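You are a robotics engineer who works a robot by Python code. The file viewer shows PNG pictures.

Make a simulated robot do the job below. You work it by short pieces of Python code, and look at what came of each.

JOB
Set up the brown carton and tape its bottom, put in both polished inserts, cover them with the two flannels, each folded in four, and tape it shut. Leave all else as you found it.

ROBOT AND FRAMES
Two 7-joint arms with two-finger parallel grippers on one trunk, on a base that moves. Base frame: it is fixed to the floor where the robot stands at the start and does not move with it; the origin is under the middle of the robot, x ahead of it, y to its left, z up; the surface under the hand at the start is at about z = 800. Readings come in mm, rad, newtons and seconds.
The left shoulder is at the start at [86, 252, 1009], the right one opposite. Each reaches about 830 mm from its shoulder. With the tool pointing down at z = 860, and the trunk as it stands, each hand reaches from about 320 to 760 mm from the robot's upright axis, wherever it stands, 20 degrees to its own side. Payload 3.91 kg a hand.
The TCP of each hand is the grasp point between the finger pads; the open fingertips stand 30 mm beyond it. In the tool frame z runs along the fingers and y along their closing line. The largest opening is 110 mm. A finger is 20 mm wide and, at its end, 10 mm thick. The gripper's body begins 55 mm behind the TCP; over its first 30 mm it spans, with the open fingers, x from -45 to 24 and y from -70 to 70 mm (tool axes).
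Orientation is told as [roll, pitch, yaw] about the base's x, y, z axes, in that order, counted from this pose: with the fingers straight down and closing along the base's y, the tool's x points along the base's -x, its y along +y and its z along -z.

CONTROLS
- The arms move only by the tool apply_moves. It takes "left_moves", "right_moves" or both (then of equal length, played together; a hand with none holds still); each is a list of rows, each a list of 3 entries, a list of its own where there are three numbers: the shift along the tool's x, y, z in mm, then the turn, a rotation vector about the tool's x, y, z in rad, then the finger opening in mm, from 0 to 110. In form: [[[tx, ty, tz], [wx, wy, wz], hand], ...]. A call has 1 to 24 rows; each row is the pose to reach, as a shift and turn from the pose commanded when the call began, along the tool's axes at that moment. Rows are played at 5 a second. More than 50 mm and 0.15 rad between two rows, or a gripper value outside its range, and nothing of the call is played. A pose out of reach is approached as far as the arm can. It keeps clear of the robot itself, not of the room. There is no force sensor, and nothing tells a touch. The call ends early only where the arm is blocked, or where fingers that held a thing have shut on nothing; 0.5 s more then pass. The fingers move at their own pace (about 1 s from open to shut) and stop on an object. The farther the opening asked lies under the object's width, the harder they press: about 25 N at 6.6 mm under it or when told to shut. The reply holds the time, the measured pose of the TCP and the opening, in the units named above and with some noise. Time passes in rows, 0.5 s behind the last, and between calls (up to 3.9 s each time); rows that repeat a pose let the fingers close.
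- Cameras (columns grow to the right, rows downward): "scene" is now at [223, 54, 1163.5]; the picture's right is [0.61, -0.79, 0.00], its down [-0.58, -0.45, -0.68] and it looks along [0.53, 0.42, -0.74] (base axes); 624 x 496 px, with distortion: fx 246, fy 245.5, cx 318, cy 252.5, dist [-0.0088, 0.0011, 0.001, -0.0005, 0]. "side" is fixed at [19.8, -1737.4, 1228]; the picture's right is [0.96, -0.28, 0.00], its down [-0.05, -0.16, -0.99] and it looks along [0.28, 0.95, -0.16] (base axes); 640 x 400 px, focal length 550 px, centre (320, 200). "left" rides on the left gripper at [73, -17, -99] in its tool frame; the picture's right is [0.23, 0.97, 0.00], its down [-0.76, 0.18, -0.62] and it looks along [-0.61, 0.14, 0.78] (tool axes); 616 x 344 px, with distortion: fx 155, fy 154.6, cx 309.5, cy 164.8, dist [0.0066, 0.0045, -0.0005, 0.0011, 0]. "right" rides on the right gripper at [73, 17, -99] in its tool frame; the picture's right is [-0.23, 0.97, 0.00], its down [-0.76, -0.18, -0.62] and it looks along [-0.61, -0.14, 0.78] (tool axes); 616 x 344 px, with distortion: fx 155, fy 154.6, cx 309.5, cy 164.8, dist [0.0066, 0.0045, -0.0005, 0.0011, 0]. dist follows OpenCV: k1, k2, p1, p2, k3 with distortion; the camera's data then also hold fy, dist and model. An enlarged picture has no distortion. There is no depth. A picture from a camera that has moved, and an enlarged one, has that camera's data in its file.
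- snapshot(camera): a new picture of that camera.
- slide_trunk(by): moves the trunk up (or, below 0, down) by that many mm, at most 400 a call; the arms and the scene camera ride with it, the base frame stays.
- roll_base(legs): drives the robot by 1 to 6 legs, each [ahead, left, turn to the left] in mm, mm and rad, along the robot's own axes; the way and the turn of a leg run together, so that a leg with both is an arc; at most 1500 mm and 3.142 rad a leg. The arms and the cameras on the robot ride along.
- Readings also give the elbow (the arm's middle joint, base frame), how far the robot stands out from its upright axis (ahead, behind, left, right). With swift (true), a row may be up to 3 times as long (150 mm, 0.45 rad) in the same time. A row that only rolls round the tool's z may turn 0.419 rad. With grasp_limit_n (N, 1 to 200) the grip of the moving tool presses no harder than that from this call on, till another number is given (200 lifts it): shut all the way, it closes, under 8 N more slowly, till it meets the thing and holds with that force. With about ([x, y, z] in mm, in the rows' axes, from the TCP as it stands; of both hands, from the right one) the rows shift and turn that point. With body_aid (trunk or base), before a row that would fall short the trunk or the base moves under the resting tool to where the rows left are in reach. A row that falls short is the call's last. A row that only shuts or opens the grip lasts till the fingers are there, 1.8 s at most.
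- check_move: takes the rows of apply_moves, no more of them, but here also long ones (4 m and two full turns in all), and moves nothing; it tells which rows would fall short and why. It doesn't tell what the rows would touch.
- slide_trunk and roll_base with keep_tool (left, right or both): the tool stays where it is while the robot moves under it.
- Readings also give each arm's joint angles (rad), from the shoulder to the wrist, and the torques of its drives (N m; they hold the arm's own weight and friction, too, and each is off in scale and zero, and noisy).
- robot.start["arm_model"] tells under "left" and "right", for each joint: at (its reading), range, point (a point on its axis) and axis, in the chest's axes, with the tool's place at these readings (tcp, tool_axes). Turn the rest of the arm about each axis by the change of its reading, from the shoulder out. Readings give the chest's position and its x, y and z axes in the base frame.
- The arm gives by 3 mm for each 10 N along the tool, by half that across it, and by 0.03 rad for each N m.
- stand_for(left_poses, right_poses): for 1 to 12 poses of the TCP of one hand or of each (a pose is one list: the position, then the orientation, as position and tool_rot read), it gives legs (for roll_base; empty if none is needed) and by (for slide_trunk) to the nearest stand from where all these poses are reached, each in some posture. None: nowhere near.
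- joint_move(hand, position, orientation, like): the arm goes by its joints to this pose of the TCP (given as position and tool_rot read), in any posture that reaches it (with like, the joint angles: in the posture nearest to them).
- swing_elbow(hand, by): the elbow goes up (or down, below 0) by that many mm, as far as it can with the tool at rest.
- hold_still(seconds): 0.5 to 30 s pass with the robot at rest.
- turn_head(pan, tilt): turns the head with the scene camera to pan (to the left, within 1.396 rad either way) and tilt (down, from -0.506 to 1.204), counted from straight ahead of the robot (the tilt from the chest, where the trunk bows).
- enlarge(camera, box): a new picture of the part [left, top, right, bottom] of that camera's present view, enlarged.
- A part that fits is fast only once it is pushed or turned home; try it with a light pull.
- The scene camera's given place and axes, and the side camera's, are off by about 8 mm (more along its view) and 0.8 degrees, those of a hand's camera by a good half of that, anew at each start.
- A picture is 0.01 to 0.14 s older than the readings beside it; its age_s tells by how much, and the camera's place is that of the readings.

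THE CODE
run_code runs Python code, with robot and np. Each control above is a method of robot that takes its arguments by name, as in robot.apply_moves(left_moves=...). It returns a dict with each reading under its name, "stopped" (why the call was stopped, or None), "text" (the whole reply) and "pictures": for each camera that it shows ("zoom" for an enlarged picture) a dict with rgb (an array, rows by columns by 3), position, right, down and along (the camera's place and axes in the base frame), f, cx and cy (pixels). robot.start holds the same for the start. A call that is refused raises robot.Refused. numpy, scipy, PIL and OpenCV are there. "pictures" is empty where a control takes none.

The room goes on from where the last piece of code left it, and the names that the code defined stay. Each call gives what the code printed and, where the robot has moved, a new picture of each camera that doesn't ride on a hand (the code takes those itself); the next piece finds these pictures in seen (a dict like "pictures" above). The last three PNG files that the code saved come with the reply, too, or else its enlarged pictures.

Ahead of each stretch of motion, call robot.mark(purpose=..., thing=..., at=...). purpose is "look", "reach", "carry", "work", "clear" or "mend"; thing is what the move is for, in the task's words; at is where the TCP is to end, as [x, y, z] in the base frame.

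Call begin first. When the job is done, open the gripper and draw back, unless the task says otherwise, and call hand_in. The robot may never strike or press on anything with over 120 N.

Request:
begin()

```text
The code runs in /workdir/runs/start0.
t: 0.0
left_position: [420.2, 424.1, 1046.0]
left_tool_rot: [0.004, -0.002, -0.007]
left_finger_gap: 110.0
left_joint angles: [0.429, 2.049, 0.546, 1.829, 2.114, -1.74, 0.475]
left_joint torques: [9.67, 10.93, 8.14, -3.97, -0.07, 0.0, -0.08]
left_elbow: [141.9, 540.1, 1168.0]
right_position: [430.2, 48.4, 1043.6]
right_tool_rot: [0.004, 0.0, -0.007]
right_finger_gap: 110.0
right_joint angles: [2.41, 0.009, -1.133, 1.504, -1.353, 2.011, -1.539]
right_joint torques: [17.48, 0.62, 6.99, -0.4, -0.14, 0.11, 0.12]
right_elbow: [408.2, -228.0, 1096.0]
trunk travel left (down, up): [-269.0, 246.0]
robot x, y, heading: [-3.5, -2.5, -0.002]
stands out: [490.0, 320.0, 620.0, 320.0]
chest position: [69.6, -0.2, 1020.6]
chest axes: [[0.8167, 0.0, -0.5771], [0.0, 1.0, 0.0], [0.5771, 0.0, 0.8167]]
head pan, tilt: [0.661, 0.829]
at 0 s; pictures: scene, side
```

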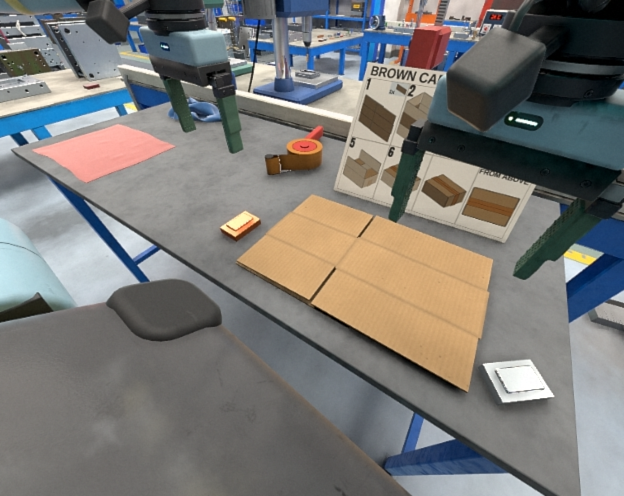

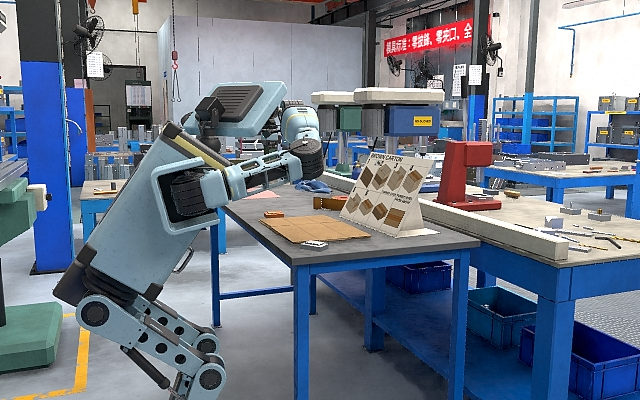

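```python
import json, os
from PIL import Image
print(robot.start.keys())
for k,v in robot.start.items():
    if k not in('pictures','text'): print(k, v)
print(os.listdir('.'))
def save(p,name):
    Image.fromarray(np.array(p['rgb']).astype(np.uint8)).save(name)
r=robot.snapshot(camera='left'); save(r['pictures']['left'],'l.png')
print({k:v for k,v in r['pictures']['left'].items() if k!='rgb'})
r=robot.snapshot(camera='right'); save(r['pictures']['right'],'r.png')
r=robot.enlarge(camera='side',box=[330,140,460,245]); save(r['pictures']['zoom'],'z.png')
print({k:v for k,v in r['pictures']['zoom'].items() if k!='rgb'})
```

```text
dict_keys(['stopped', 'text', 't', 'left_position', 'left_tool_rot', 'left_finger_gap', 'left_joint angles', 'left_joint torques', 'left_elbow', 'right_position', 'right_tool_rot', 'right_finger_gap', 'right_joint angles', 'right_joint torques', 'right_elbow', 'trunk travel left (down, up)', 'robot x, y, heading', 'stands out', 'chest position', 'chest axes', 'head pan, tilt', 'pictures', 'arm_model'])
stopped None
t 0.0
left_position [420.2, 424.1, 1046.0]
left_tool_rot [0.004, -0.002, -0.007]
left_finger_gap 110.0
left_joint angles [0.429, 2.049, 0.546, 1.829, 2.114, -1.74, 0.475]
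left_joint torques [9.67, 10.93, 8.14, -3.97, -0.07, 0.0, -0.08]
left_elbow [141.9, 540.1, 1168.0]
right_position [430.2, 48.4, 1043.6]
right_tool_rot [0.004, 0.0, -0.007]
right_finger_gap 110.0
right_joint angles [2.41, 0.009, -1.133, 1.504, -1.353, 2.011, -1.539]
right_joint torques [17.48, 0.62, 6.99, -0.4, -0.14, 0.11, 0.12]
right_elbow [408.2, -228.0, 1096.0]
trunk travel left (down, up) [-269.0, 246.0]
robot x, y, heading [-3.5, -2.5, -0.002]
stands out [490.0, 320.0, 620.0, 320.0]
chest position [69.6, -0.2, 1020.6]
chest axes [[0.8167, 0.0, -0.5771], [0.0, 1.0, 0.0], [0.5771, 0.0, 0.8167]]
head pan, tilt [0.661, 0.829]
arm_model {'left': {'at': [0.429, 2.04902, 0.54559, 1.82911, 2.11412, -1.73992, 0.47508], 'range': [[-1.15192, 2.96706], [-0.40143, 2.56563], [-2.56563, 2.56563], [0.03491, 2.51327], [-2.86234, 2.86234], [-2.00713, 2.00713], [-3.00197, 3.00197]], 'point': [[20.0, 182.0, 0.0], [20.0, 252.0, 0.0], [0.9, 340.6, 41.8], [-26.1, 540.3, 162.5], [33.3, 519.2, 243.7], [161.8, 423.6, 377.8], [193.7, 423.8, 332.9]], 'axis': [[0.0, -1.0, 0.0], [0.9094, 0.0, 0.4159], [0.1914, -0.8878, -0.4185], [0.7876, 0.3934, -0.4744], [-0.6152, 0.4577, -0.6419], [-0.3768, -0.8859, -0.2705], [-0.579, -0.0026, 0.8153]], 'slides': [False, False, False, False, False, False, False], 'tcp': [271.8, 424.1, 222.9], 'tool_axes': [[-0.8153, 0.0072, -0.579], [0.0044, 1.0, 0.0064], [0.579, 0.0026, -0.8153]]}, 'right': {'at': [2.41082, 0.00925, -1.13272, 1.505, -1.35211, 2.0101, -1.53921], 'range': [[-1.15192, 2.96706], [-0.40143, 2.56563], [-2.56563, 2.56563], [0.03491, 2.51327], [-2.86234, 2.86234], [-2.00713, 2.00713], [-3.00197, 3.00197]], 'point': [[20.0, -182.0, 0.0], [20.0, -252.0, 0.0], [86.6, -252.9, 74.3], [232.8, -227.9, 256.5], [227.3, -141.2, 311.4], [171.7, 47.4, 382.0], [203.5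, 47.6, 337.0]], 'axis': [[0.0, -1.0, 0.0], [0.7447, 0.0, -0.6674], [0.6674, -0.0093, 0.7447], [-0.677, -0.4242, 0.6014], [-0.2657, 0.903, 0.3377], [-0.8168, -0.0248, -0.5763], [0.5764, 0.0043, -0.8172]], 'slides': [False, False, False, False, False, False, False], 'tcp': [281.3, 48.2, 226.7], 'tool_axes': [[-0.8172, 0.0067, -0.5764], [0.003, 1.0, 0.0074], [0.5764, 0.0043, -0.8172]]}}
['now.json', '.link', '.new', '.mark', '.shown', 'printed.txt', 'pics']
{'position': array([ 347.7,  407. , 1144.6]), 'right': array([-0.2194,  0.9757,  0.0022]), 'down': array([0.7623, 0.1699, 0.6245]), 'along': array([ 0.6089,  0.1388, -0.781 ]), 'f': 155.0, 'cx': 309.5, 'cy': 164.8, 'fy': 154.6, 'dist': array([ 0.0066,  0.0045, -0.0005,  0.0011,  0.    ]), 'model': 'radial', 'age_s': 0.024}
{'position': array([   19.8, -1737.4,  1228. ]), 'right': array([ 0.9599, -0.2805,  0.    ]), 'down': array([-0.0462, -0.158 , -0.9864]), 'along': array([ 0.2767,  0.9468, -0.1646]), 'f': 2093.3, 'cx': 34.3, 'cy': 228.6, 'age_s': 0.029}
at 0 s; pictures: l.png, r.png, z.png
```

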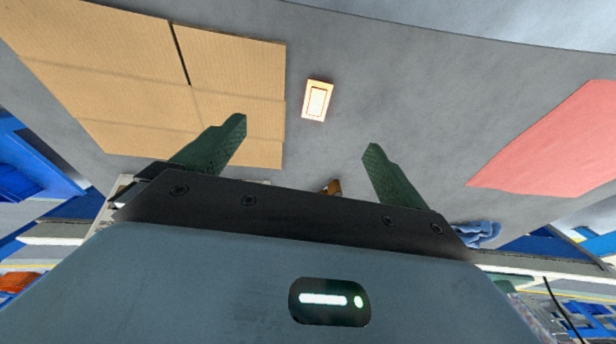

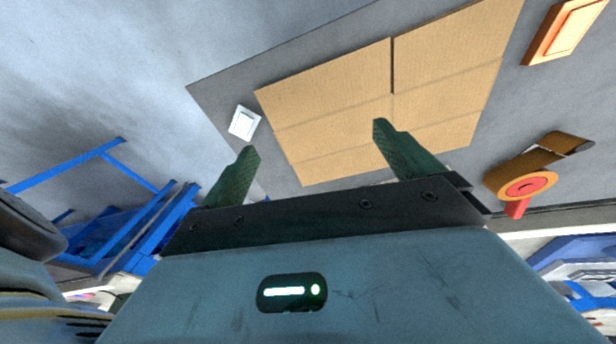

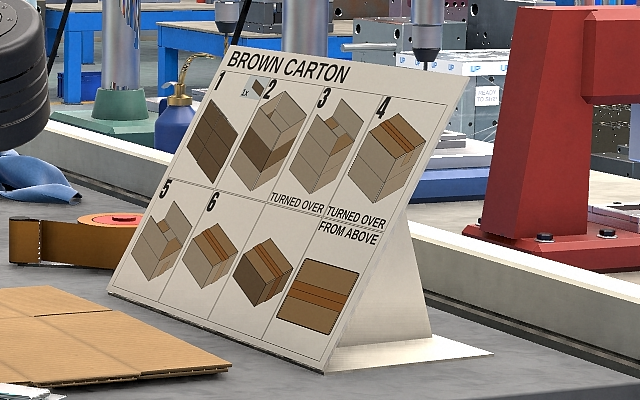

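```python
def zoom(cam,box,name):
    r=robot.enlarge(camera=cam,box=box); p=r['pictures']['zoom']; save(p,name); return p
zoom('scene',[250,110,350,190],'a.png')
zoom('scene',[20,80,240,200],'b.png')
zoom('side',[355,150,430,235],'c.png')
```

```text
at 0 s; pictures: a.png, b.png, c.png
```

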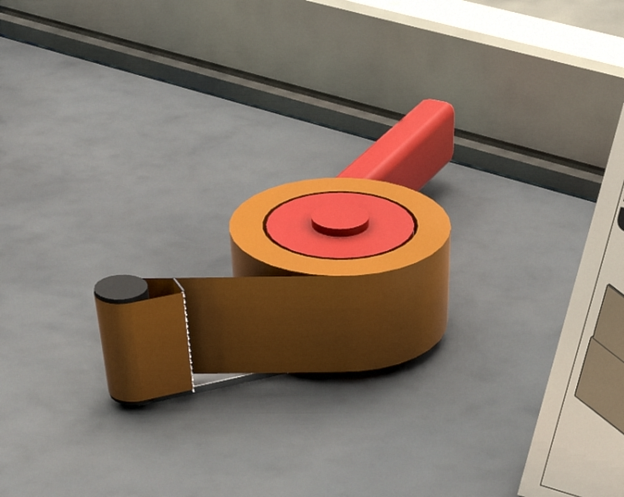

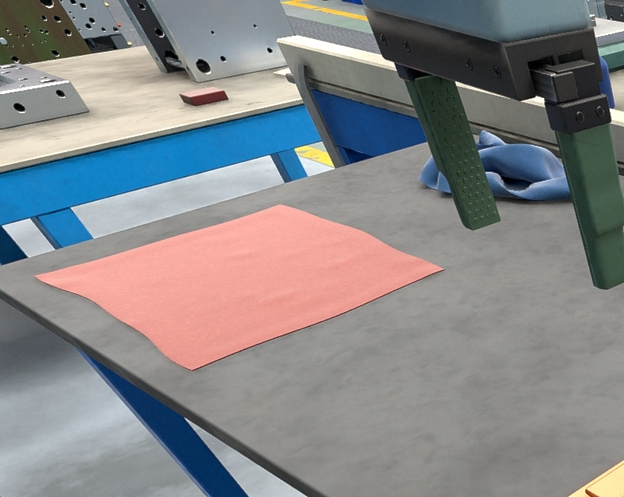

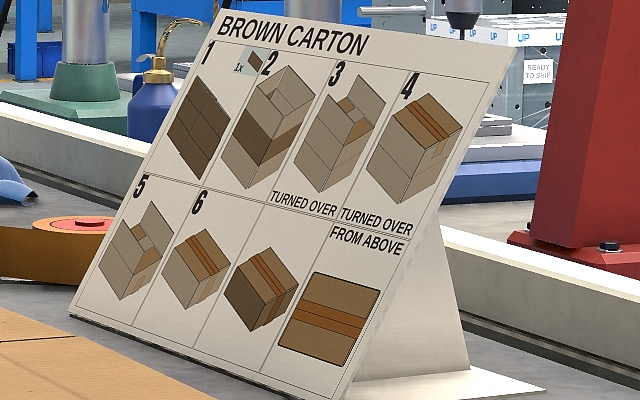

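```python
zoom('scene',[325,50,535,250],'a.png')
zoom('scene',[220,170,560,420],'b.png')
zoom('side',[225,165,345,240],'c.png')
```

```text
at 0 s; pictures: a.png, b.png, c.png
```

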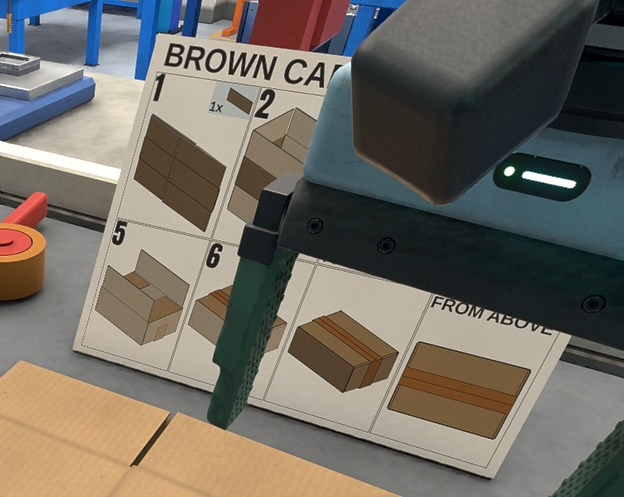

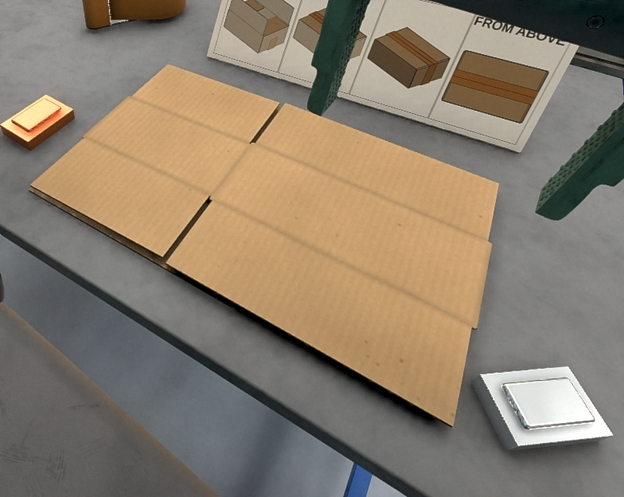

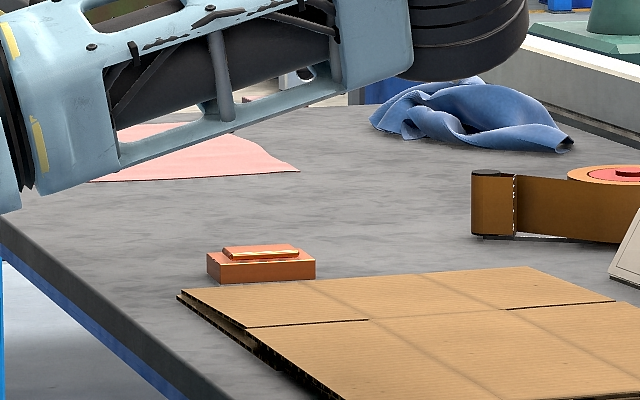

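```python
zoom('left',[430,60,616,270],'a.png')
zoom('right',[460,110,616,230],'b.png')
zoom('scene',[160,85,240,145],'c.png')
```

```text
at 0 s; pictures: a.png, b.png, c.png
```

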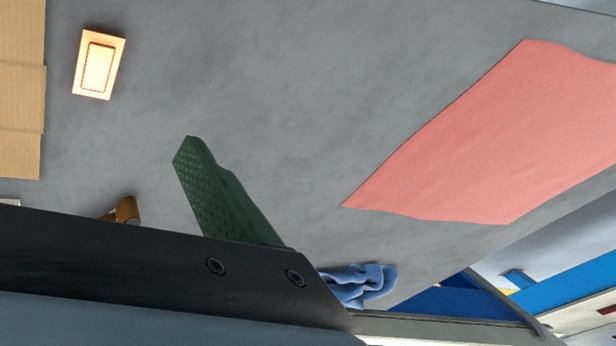

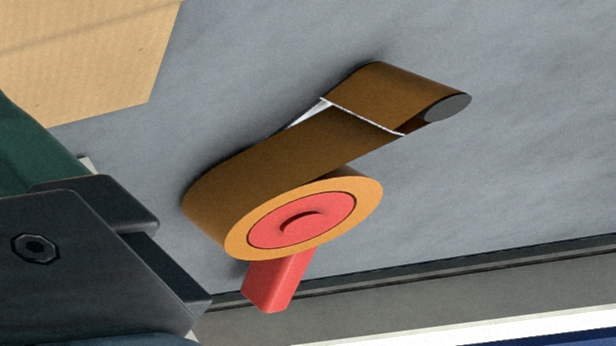

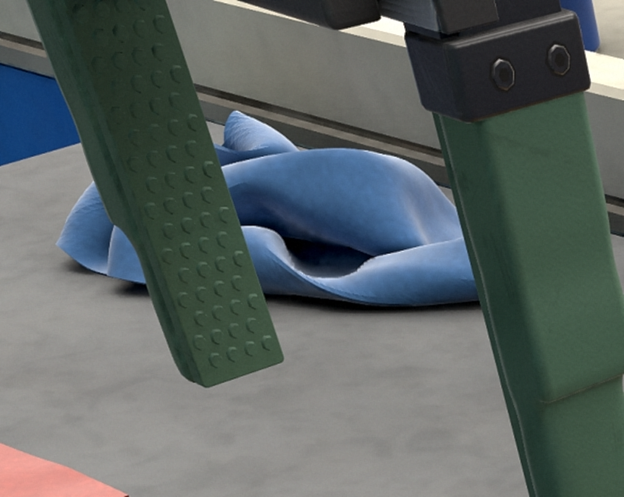

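```python
import cv2
lib = r'''
import numpy as np, cv2
from PIL import Image, ImageDraw
from scipy.spatial.transform import Rotation as Rot
def save(p,name):
    Image.fromarray(np.array(p['rgb']).astype(np.uint8)).save(name)
def ray(p,u,v):
    fx=p['f']; fy=p.get('fy',fx)
    if p.get('dist') is not None:
        K=np.array([[fx,0,p['cx']],[0,fy,p['cy']],[0,0,1.]])
        xy=cv2.undistortPoints(np.array([[[u,v]]],float),K,np.array(p['dist'],float))[0,0]
    else: xy=((u-p['cx'])/fx,(v-p['cy'])/fy)
    d=np.array(p['along'])+xy[0]*np.array(p['right'])+xy[1]*np.array(p['down'])
    return np.array(p['position'],float), d/np.linalg.norm(d)
def onz(p,u,v,z):
    o,d=ray(p,u,v); return o+d*(z-o[2])/d[2]
def onplane(p,u,v,pt,n):
    o,d=ray(p,u,v); n=np.array(n,float); return o+d*np.dot(np.array(pt)-o,n)/np.dot(d,n)
def proj(p,P):
    P=np.atleast_2d(np.array(P,float))-np.array(p['position'])
    c=np.stack([P@np.array(p['right']),P@np.array(p['down']),P@np.array(p['along'])],1)
    x=c[:,0]/c[:,2]; y=c[:,1]/c[:,2]
    if p.get('dist') is not None:
        k1,k2,p1,p2,k3=p['dist']; r2=x*x+y*y; rad=1+k1*r2+k2*r2*r2+k3*r2**3
        x,y=x*rad+2*p1*x*y+p2*(r2+2*x*x), y*rad+p1*(r2+2*y*y)+2*p2*x*y
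    return np.stack([x*p['f']+p['cx'],y*p.get('fy',p['f'])+p['cy']],1)
def tri(*obs):
    A=np.zeros((3,3));b=np.zeros(3);rs=[]
    for p,u,v in obs:
        o,d=ray(p,u,v); M=np.eye(3)-np.outer(d,d); A+=M; b+=M@o; rs.append((o,M))
    X=np.linalg.solve(A,b)
    return X,[round(float(np.linalg.norm(M@(X-o))),1) for o,M in rs]
def ortho(p,x0,x1,y0,y1,z,s=2.0,name=None,grid=50):
    # top view: up = +x, left = +y
    xs=np.arange(x1,x0,-1/s); ys=np.arange(y1,y0,-1/s)
    X,Y=np.meshgrid(xs,ys,indexing='ij')
    P=np.stack([X.ravel(),Y.ravel(),np.full(X.size,z)],1)
    uv=proj(p,P).astype(np.float32)
    beh=((P-np.array(p['position']))@np.array(p['along']))<=0
    uv[beh]=-10
    uv=uv.reshape(X.shape+(2,))
    im=cv2.remap(np.array(p['rgb']).astype(np.uint8),uv[...,0],uv[...,1],cv2.INTER_CUBIC)
    I=Image.fromarray(im); d=ImageDraw.Draw(I,'RGBA')
    if grid:
        for x in range(int(np.ceil(x0/grid))*grid,int(x1)+1,grid):
            d.line([(0,(x1-x)*s),(I.size[0],(x1-x)*s)],fill=(0,255,255,70)); d.text((2,(x1-x)*s-11),str(x),fill=(255,255,0,255))
        for y in range(int(np.ceil(y0/grid))*grid,int(y1)+1,grid):
            d.line([((y1-y)*s,0),((y1-y)*s,I.size[1])],fill=(0,255,255,70)); d.text(((y1-y)*s+2,2),str(y),fill=(255,255,0,255))
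    if name: I.save(name)
    return I
R0=np.array([[-1,0,0],[0,1,0],[0,0,-1.]])
def rpy2R(r): return Rot.from_euler('xyz',r).as_matrix()@R0
def R2rpy(R): return Rot.from_matrix(R@R0.T).as_euler('xyz')
'''
open('lib.py','w').write(lib); exec(lib)
np.set_printoptions(precision=1,suppress=True,linewidth=160)
def zoom(cam,box,name=None):
    r=robot.enlarge(camera=cam,box=[int(b) for b in box]); p=r['pictures']['zoom']
    if name: save(p,name)
    return p
def snap(cam,name=None):
    p=robot.snapshot(camera=cam)['pictures'][cam]
    if name: save(p,name)
    return p
S0=snap('scene'); L0=snap('left'); Rr0=snap('right'); D0=snap('side')
ortho(S0,250,950,-150,1200,800,1.0,'a.png',100)
ortho(L0,250,950,-150,1200,800,1.0,'b.png',100)
ortho(Rr0,250,950,-150,1200,800,1.0,'c.png',100)
```

```text
at 0 s; pictures: a.png, b.png, c.png
```

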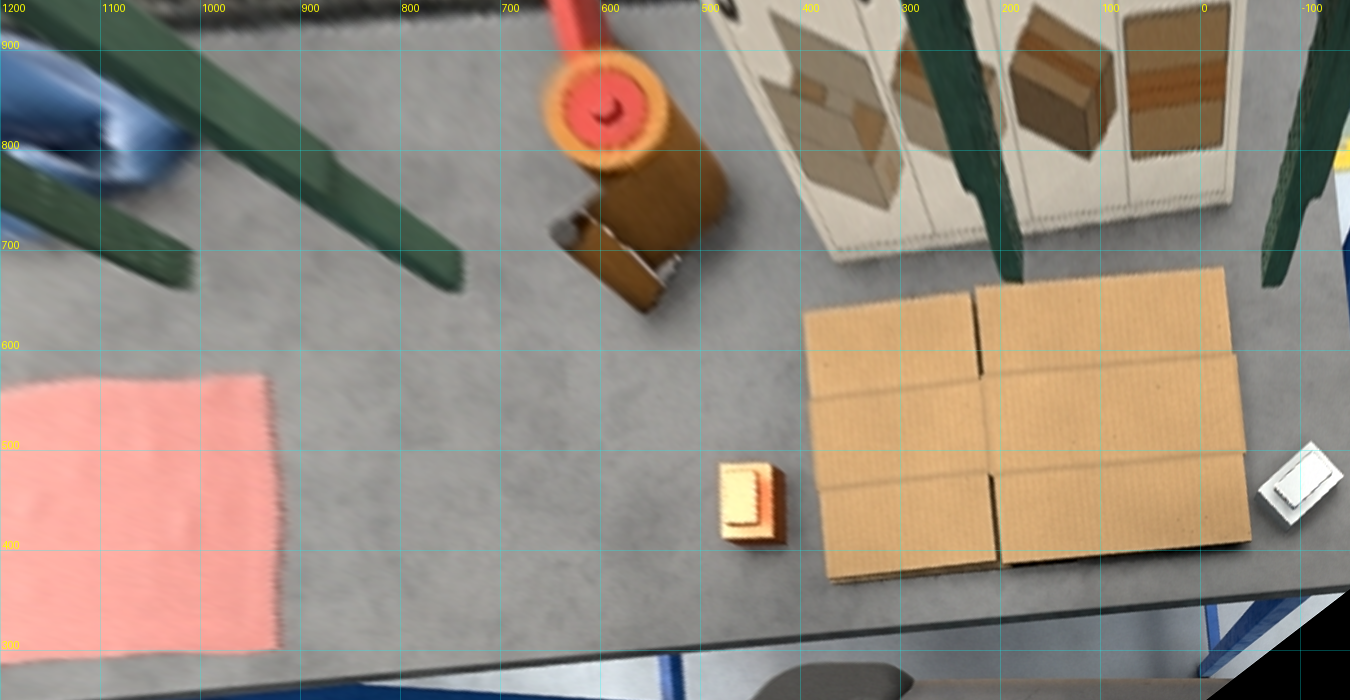

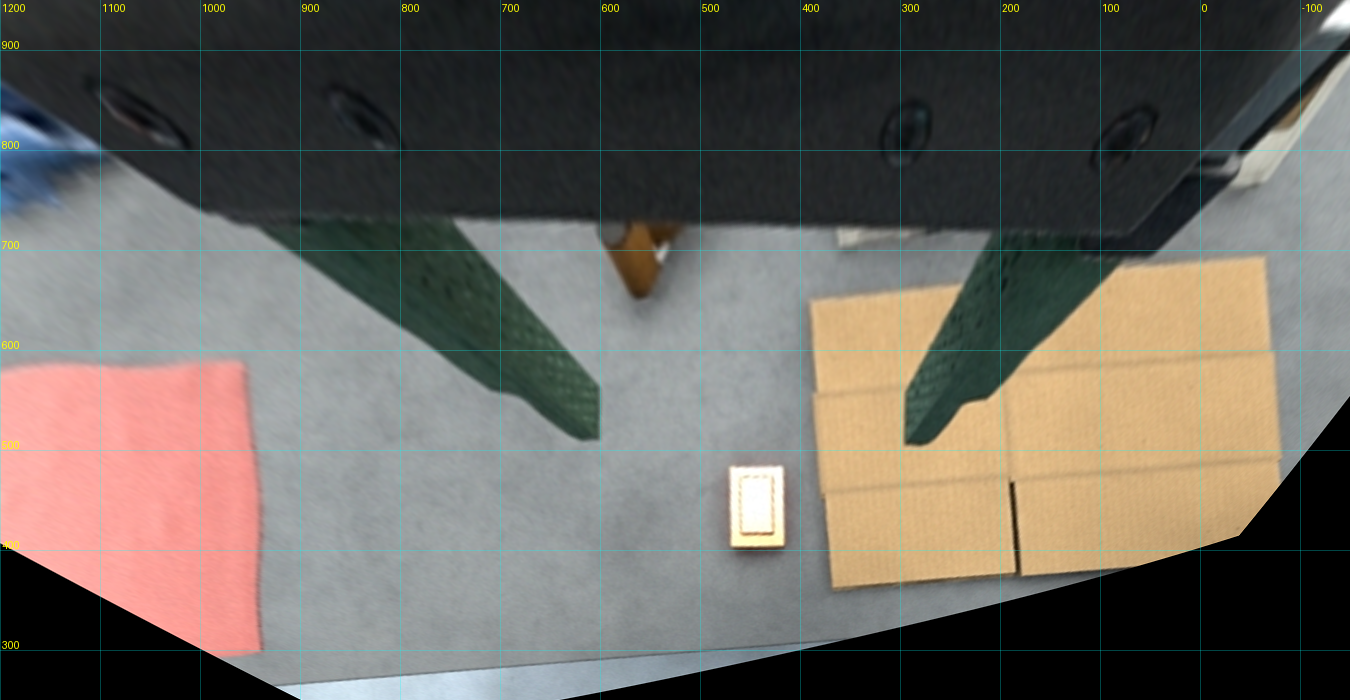

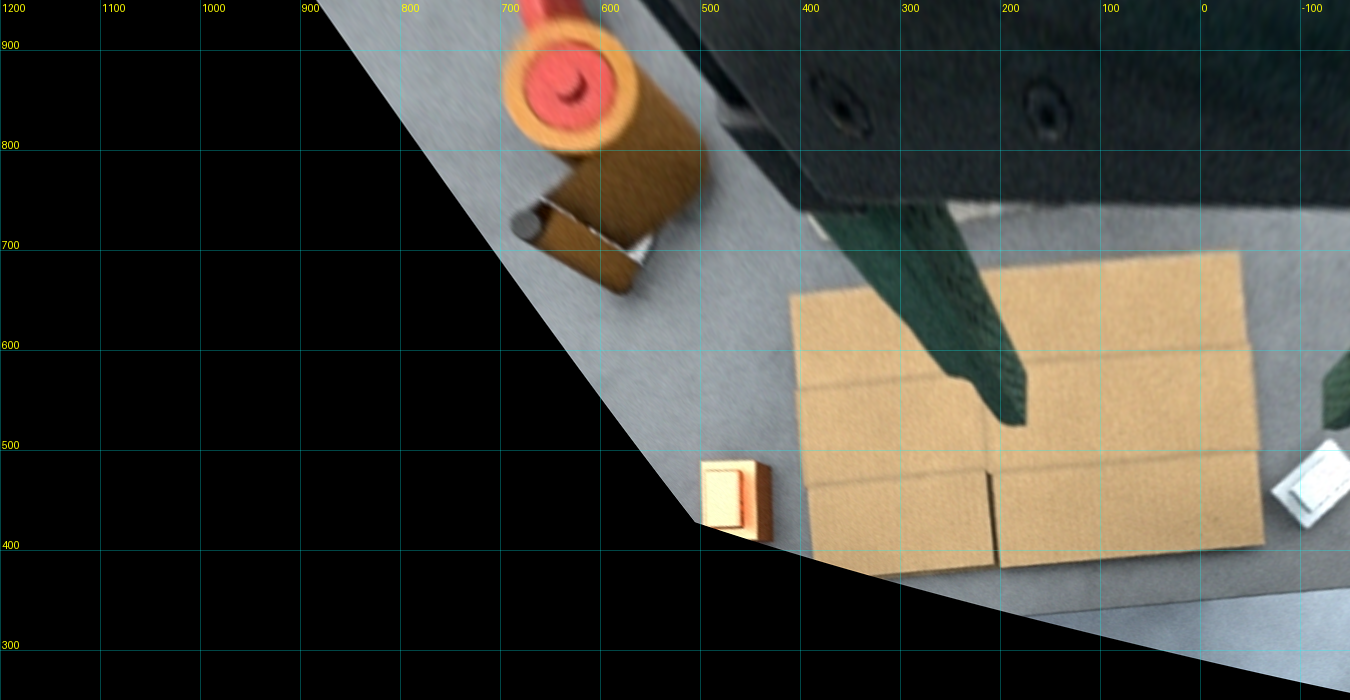

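```python
Zs1=zoom('scene',[225,180,385,310],'a.png')
Zs2=zoom('scene',[400,240,570,410],'b.png')
Zd1=zoom('side',[250,200,380,260],'c.png')
```

```text
at 0 s; pictures: a.png, b.png, c.png
```

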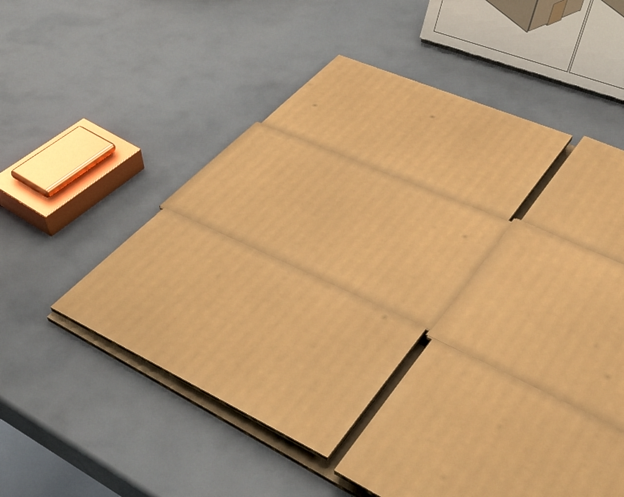

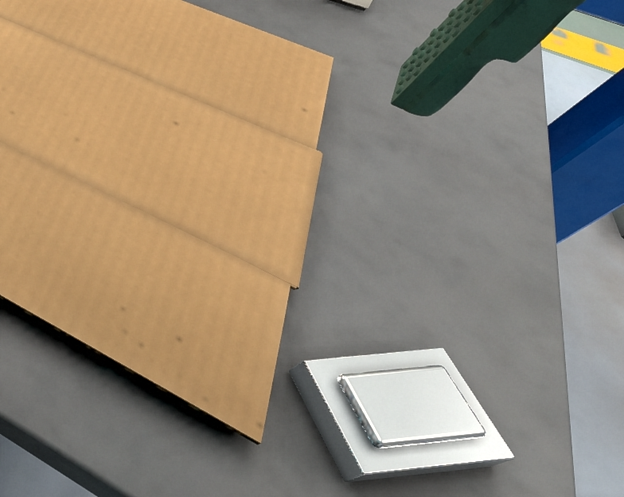

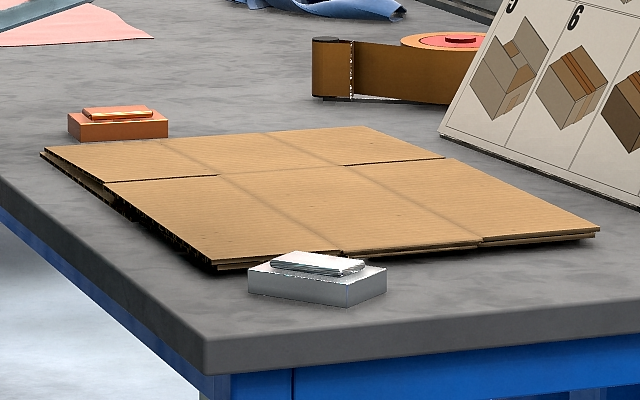

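```python
Zl1=zoom('left',[140,0,360,200],'a.png')
Zr1=zoom('right',[180,60,340,200],'b.png')
Zr2=zoom('right',[370,0,616,160],'c.png')
```

```text
at 0 s; pictures: a.png, b.png, c.png
```

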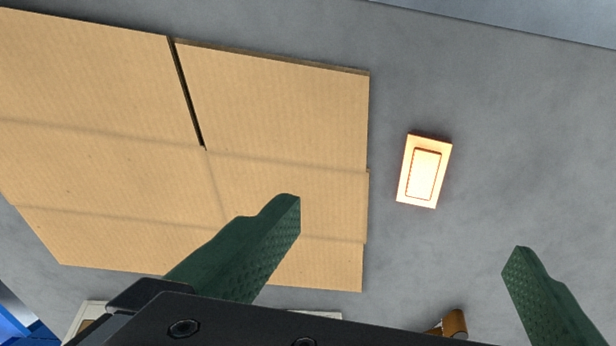

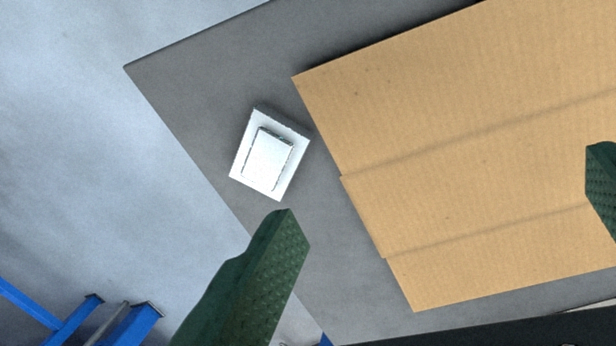

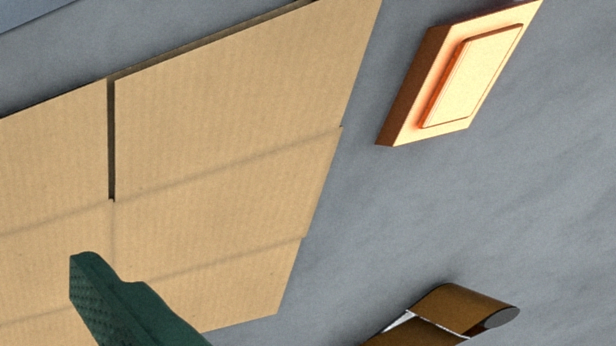

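```python
from scipy.optimize import least_squares
obs={
'A':[('s',Zs1,51,309),('d',Zd1,43,148),('l',Zl1,369,75)],
'B':[('s',Zs1,338,55),('d',Zd1,364,126),('l',Zl1,361,292),('r',Zr2,276,314)],
'C':[('s',Zs2,261,441),('d',Zd1,213,261),('r',Zr1,292,77)],
'D':[('s',Zs2,333,58),('d',Zd1,600,227),('r',Zr1,414,312),('l',Zl1,59,264)],
'F':[('s',Zs1,327,457),('l',Zl1,175,42),('r',Zr2,114,80)],
'G':[('s',Zs1,335,472),('l',Zl1,166,36),('r',Zr2,106,77),('d',Zd1,104,183)],
'E':[('s',Zs1,426,330),('r',Zr2,114,199),('l',Zl1,205,147)],
'H1':[('s',Zs2,304,361),('r',Zr1,309,141)],
'H2':[('s',Zs2,443,348),('r',Zr1,279,201)],
'H3':[('s',Zs2,514,457),('r',Zr1,229,176),('d',Zd1,386,268)],
'H4':[('s',Zs2,363,473),('r',Zr1,254,108),('d',Zd1,347,285)],
'I1':[('s',Zs1,84,119),('l',Zl1,436,208),('r',Zr2,467,128)],
'I2':[('s',Zs1,141,150),('l',Zl1,396,201),('r',Zr2,392,146),('d',Zd1,168,119)],
'I3':[('s',Zs1,47,217),('l',Zl1,408,134),('r',Zr2,451,26),('d',Zd1,80,123)],
}
for k,o in obs.items(): print(k,*tri(*[(p,u,v) for c,p,u,v in o]))
def adj(p,x):
    q=dict(p); R=Rot.from_rotvec(x[3:6]).as_matrix()
    q['position']=np.array(p['position'])+x[:3]
    for k in('right','down','along'): q[k]=R@np.array(p[k])
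    return q
cams=['s','d','l','r']; names=list(obs)
def res(x):
    r=[]
    for i,c in enumerate(cams):
        sp,sr=(5,0.008) if c in 'sd' else (3.5,0.006)
        r+=list(x[6*i:6*i+3]/sp)+list(x[6*i+3:6*i+6]/sr)
    for j,n in enumerate(names):
        P=x[24+3*j:27+3*j]
        for c,p,u,v in obs[n]:
            i=cams.index(c); r+=list((proj(adj(p,x[6*i:6*i+6]),P)[0]-[u,v])/1.0)
    return np.array(r)
x0=np.concatenate([np.zeros(24)]+[tri(*[(p,u,v) for c,p,u,v in obs[n]])[0] for n in names])
sol=least_squares(res,x0,loss='soft_l1',x_scale='jac')
for i,c in enumerate(cams): print(c,sol.x[6*i:6*i+3],sol.x[6*i+3:6*i+6]*1000)
PT={n:sol.x[24+3*j:27+3*j] for j,n in enumerate(names)}
for n in names: print(n,PT[n])
print(np.round(res(sol.x)[24:],1))
CAL0={c:sol.x[6*i:6*i+6] for i,c in enumerate(cams)}
```

```text
A [372.4 368.3 797.8] [3.1, 11.2, 9.9]
B [652.8 399.7 796.6] [9.4, 8.8, 8.5, 10.9]
C [413.2 -58.  800.4] [6.3, 7.6, 7.4]
D [690.  -37.3 804.5] [15.6, 9.9, 4.8, 15.6]
F [381.  197.5 818.7] [1.6, 4.6, 4.1]
G [384.1 190.5 808.6] [2.6, 10.8, 6.3, 14.2]
E [466.1 203.9 819.4] [2.0, 5.1, 3.3]
H1 [454.9 -60.6 812.8] [6.2, 6.2]
H2 [ 500.2 -110.5  817.6] [7.1, 7.1]
H3 [ 487.  -155.6  803.7] [15.8, 13.8, 24.3]
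H4 [ 454.2 -113.9  781.2] [19.7, 27.7, 42.8]
I1 [478.8 469.7 814.9] [6.5, 2.3, 7.6]
I2 [487.1 423.3 806.4] [4.4, 6.6, 10.6, 11.3]
I3 [411.8 420.  808.6] [2.8, 8.3, 9.7, 12.2]
s [-9.9 -4.4 19.1] [-7.8 -7.2  4.1]
d [-12.8   1.6  -2. ] [ 4.8 -8.7  3.9]
l [ 4.7  0.6 -1.1] [ 2.1  5.  18.7]
r [ 1.9  0.3 -0.4] [-7.7  3.8 12. ]
A [366.  371.2 808.4]
B [642.  400.8 807.7]
C [407.6 -60.2 813.2]
D [685.1 -30.8 814.6]
F [384.1 198.5 815.2]
G [380.8 191.6 814.6]
E [471.2 206.1 816.6]
H1 [459.1 -67.4 813.1]
H2 [ 507.8 -120.2  815.7]
H3 [ 470.2 -148.8  823.6]
H4 [ 427.7 -104.1  806. ]
I1 [477.1 472.6 816.7]
I2 [478.6 422.2 817.1]
I3 [405.1 419.2 817.5]
[ -0.    0.7   0.2  -0.8   0.3   0.4   1.2  -0.4  -0.3   0.    1.6  -0.6   0.   -0.4  -1.1   0.6   6.5  -0.6  -0.8   0.2  -0.2   0.2   0.9  -1.4  -0.5  -0.9
   0.3  -0.8   0.3   0.4  -0.2   0.7   0.9  -0.3  -0.5  -0.6  -0.2  -0.5  -0.7  -0.1   0.7   0.5  -0.4   0.8   0.5   0.6  -0.7   1.2   0.3  -0.    0.6  -0.4
  -0.1   0.   -0.1   0.1   0.4  -7.1  -1.    0.  -36.4   2.4   0.4   0.2   2.8   3.9 -80.9   0.2  -0.2  -0.3  -0.1   0.2  -0.3  -0.3   0.2  -0.4   0.3  -0.8
  -0.1   0.5  -0.6   0.1   0.    0.1  -0.2   0.1   0.1  -0.2   0.4   0.2]
at 0 s; pictures: none, as the robot has not moved
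```

```python
obs['H2']=[('s',Zs2,443,348),('r',Zr1,279,201),('d',Zd1,386,268)]
obs['H3']=[('s',Zs2,514,457),('r',Zr1,229,176),('d',Zd1,347,285)]
obs['H4']=[('s',Zs2,363,473),('r',Zr1,254,108),('d',Zd1,248,270)]
obs['T']=[('r',Zr1,123,67),('d',Zd1,207,341)]
names=list(obs)
x0=np.concatenate([np.zeros(24)]+[tri(*[(p,u,v) for c,p,u,v in obs[n]])[0] for n in names])
sol=least_squares(res,x0,loss='soft_l1',x_scale='jac')
for i,c in enumerate(cams): print(c,sol.x[6*i:6*i+3],sol.x[6*i+3:6*i+6]*1000)
PT={n:sol.x[24+3*j:27+3*j] for j,n in enumerate(names)}
for n in names: print(n,PT[n])
print(np.round(res(sol.x)[24:],1))
CAL0={c:sol.x[6*i:6*i+6] for i,c in enumerate(cams)}
print({k:v for k,v in Zs1.items() if k!='rgb'})
print({k:v for k,v in S0.items() if k!='rgb'})
```

```text
s [-11.2  -2.6  17.8] [ -6.2 -10.4  -2.5]
d [-3.9  1.  -0.9] [ 5.8 -4.   6.5]
l [ 6.  -0.1 -1.2] [ 4.   4.3 15.4]
r [ 0.7  0.8 -0.8] [-5.7  2.2  5.4]
A [367.3 371.1 809.8]
B [643.  399.8 808.8]
C [406.2 -58.9 814. ]
D [685.9 -32.  813.9]
F [384.4 199.2 815.9]
G [381.4 192.4 815.5]
E [471.4 206.3 817.3]
H1 [457.2 -66.2 813.9]
H2 [ 505.4 -119.1  816.7]
H3 [ 470.2 -152.2  815.9]
H4 [420.  -98.4 816.3]
I1 [478.7 471.8 818.1]
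I2 [479.9 421.5 818.4]
I3 [406.5 418.7 819. ]
T [ 369.9 -195.8  798.5]
[-0.1  0.6  0.2 -0.6  0.2  0.4  0.8  0.1  0.1 -0.4  1.5 -0.4  0.1 -0.6 -0.6  0.2  0.3 -0.2 -0.6  0.5  0.3 -0.1 -0.1 -0.1 -0.2 -0.   0.6 -0.4  0.4  0.4 -0.1
  0.2  0.9 -0.1 -0.1 -1.4 -0.2 -0.6 -0.5  0.5 -1.2  1.  -0.4  0.8  0.6  0.7 -0.7  0.9  0.3  0.   0.7 -0.4  0.1 -0.2 -0.   0.2 -0.3  0.2  0.1 -0.2 -0.3 -0.6
  0.1  0.1 -0.1  0.1 -0.1 -0.4  0.5 -0.2 -0.3 -0.3 -0.2  0.5 -0.4 -0.3  0.  -0.3  0.2 -0.7 -0.1  0.3 -0.3  0.1 -0.1  0.  -0.4  0.2  0.1 -0.4  0.7  0.3  0.
  0.5 -0.4  0.1]
{'position': array([ 223. ,   54. , 1163.5]), 'right': array([ 0.6, -0.8,  0. ]), 'down': array([-0.6, -0.5, -0.7]), 'along': array([ 0.5,  0.4, -0.7]), 'f': 936.0, 'cx': 361.2, 'cy': 277.3, 'age_s': 0.031}
{'position': array([ 223. ,   54. , 1163.5]), 'right': array([ 0.6, -0.8,  0. ]), 'down': array([-0.6, -0.5, -0.7]), 'along': array([ 0.5,  0.4, -0.7]), 'f': 246.0, 'cx': 318.0, 'cy': 252.5, 'fy': 245.5, 'dist': array([-0.,  0.,  0., -0.,  0.]), 'model': 'radial', 'age_s': 0.031}
at 0 s; pictures: none, as the robot has not moved
```

```python
Gs=zoom('scene',[258,120,330,180],'a.png')
Gr=zoom('right',[478,122,602,226],'b.png')
Gd=zoom('side',[305,185,365,220],'c.png')
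```

```text
at 0 s; pictures: a.png, b.png, c.png
```

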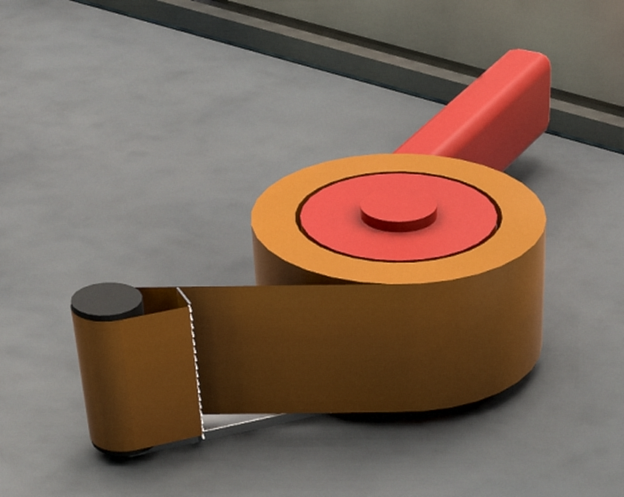

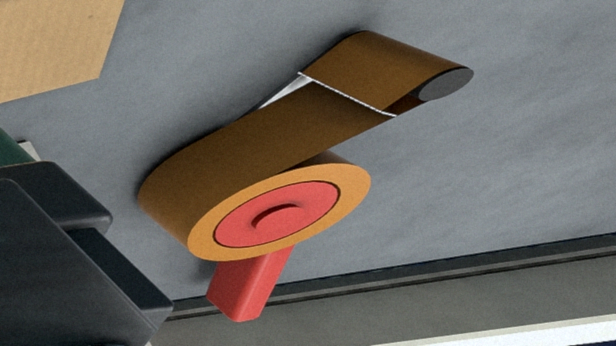

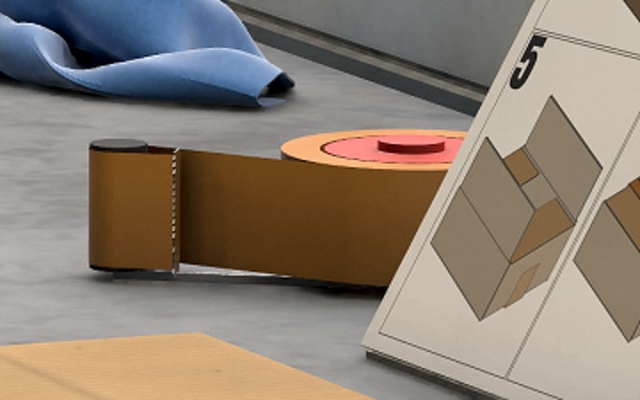

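```python
Gs2=zoom('scene',[260,148,295,180],'a.png')
Gr2=zoom('right',[530,124,600,168],'b.png')
Cd=zoom('side',[255,212,315,250],'c.png')
```

```text
at 0 s; pictures: a.png, b.png, c.png
```

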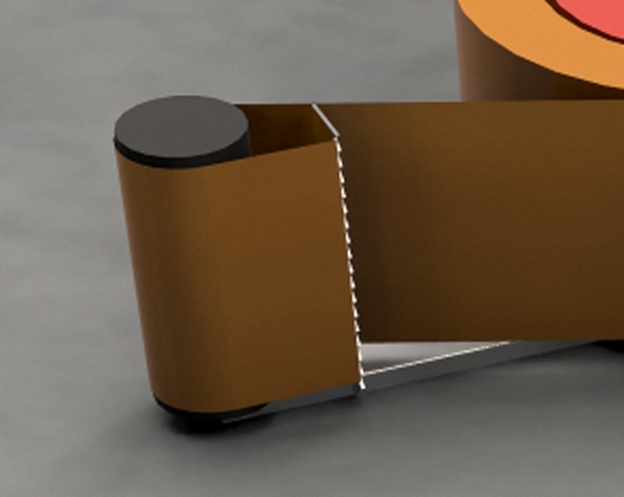

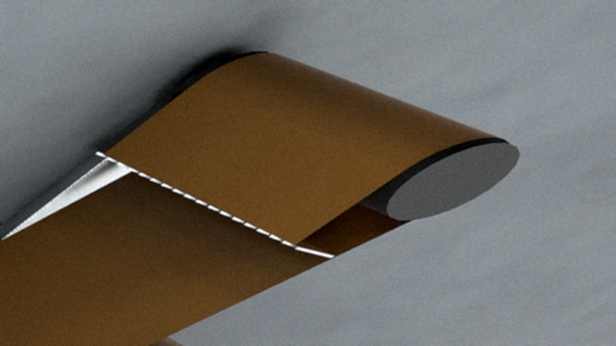

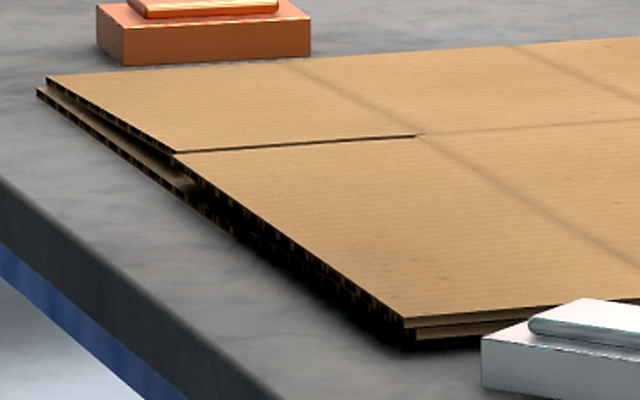

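```python
cs=lambda p: adj(p,CAL0['s']); cd=lambda p: adj(p,CAL0['d']); cl=lambda p: adj(p,CAL0['l']); cr=lambda p: adj(p,CAL0['r'])
print('roller top',*tri((cs(Gs2),182,127),(cr(Gr2),453,180),(cd(Gd),119,143)))
print('blade tip top',*tri((cs(Gs2),338,137),(cr(Gr2),297,246),(cd(Gd),177,150)))
print('blade root top',*tri((cs(Gs2),314,105),(cr(Gr2),333,257)))
print('blade tip bot',*tri((cs(Gs2),362,388),(cr(Gr2),97,153),(cd(Gd),175,274)))
print('hub top',*tri((cs(Gs),399,205),(cr(Gr),279,216),(cd(Gd),412,142)))
print('handle end top L',*tri((cs(Gs),510,50),(cr(Gr),258,318)))
print('handle end top R',*tri((cs(Gs),546,54),(cr(Gr),236,322)))
print('handle end bot R',*tri((cs(Gs),549,128),(cr(Gr),207,296)))
ortho(cs(Gs),600,920,440,640,857,3,'a.png',20)
ortho(cr(Gr),600,920,440,640,857,3,'b.png',20)
```

```text
roller top [655.9 565.2 858.1] [0.7, 0.6, 0.7]
blade tip top [673.6 542.8 857. ] [0.4, 0.5, 0.4]
blade root top [678.2 552.7 858.3] [0.3, 0.3]
blade tip bot [674.2 544.3 805.8] [0.3, 0.5, 0.6]
hub top [772.3 533.2 858.7] [1.7, 1.2, 0.7]
handle end top L [952.2 619.7 844.3] [0.8, 0.8]
handle end top R [953.4 600.9 845.9] [0.1, 0.1]
handle end bot R [937.  586.3 824.2] [0.8, 0.8]
at 0 s; pictures: a.png, b.png
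```

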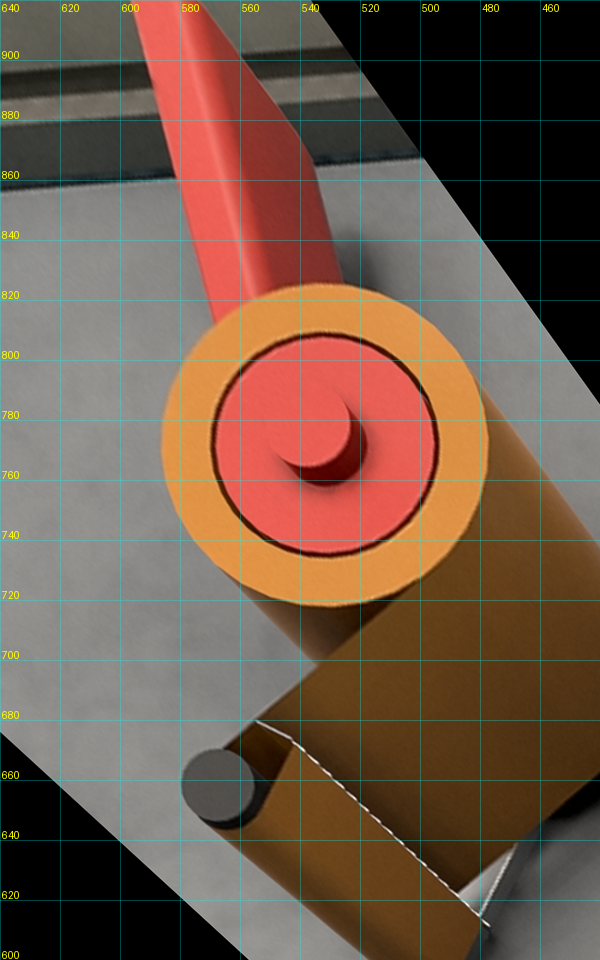

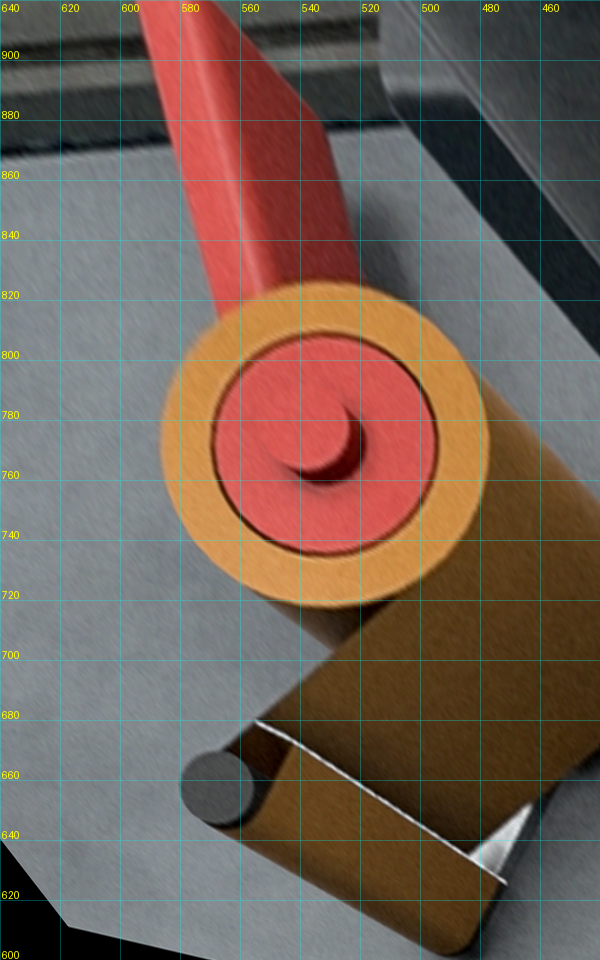

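```python
r=robot.snapshot(camera='side'); print(r.keys()); print(r['text'][:1500])
print(open('now.json').read()[:1500]); print(os.listdir('pics')[:10])
Za=zoom('side',[30,60,330,400],'a.png')
Zb=zoom('side',[180,200,500,400],'b.png')
r=robot.check_move(left_moves=[[[0,0,100],[0,0,0],60]]); print(r.keys()); print(r['text'])
```

```text
dict_keys(['stopped', 'text', 'taken', 'pictures'])
taken
{"scene": "pics/001_scene", "side": "pics/001_side"}
['011_zoom.png', '001_scene.png', '021_zoom.png', '007_zoom.json', '016_right.json', '024_zoom.json', '002_left.png', '012_zoom.json', '004_zoom.png', '013_zoom.json']
dict_keys(['stopped', 'text', 'every row is in reach', 'pictures'])
every row is in reach
at 0 s; pictures: scene, side, a.png, b.png
```

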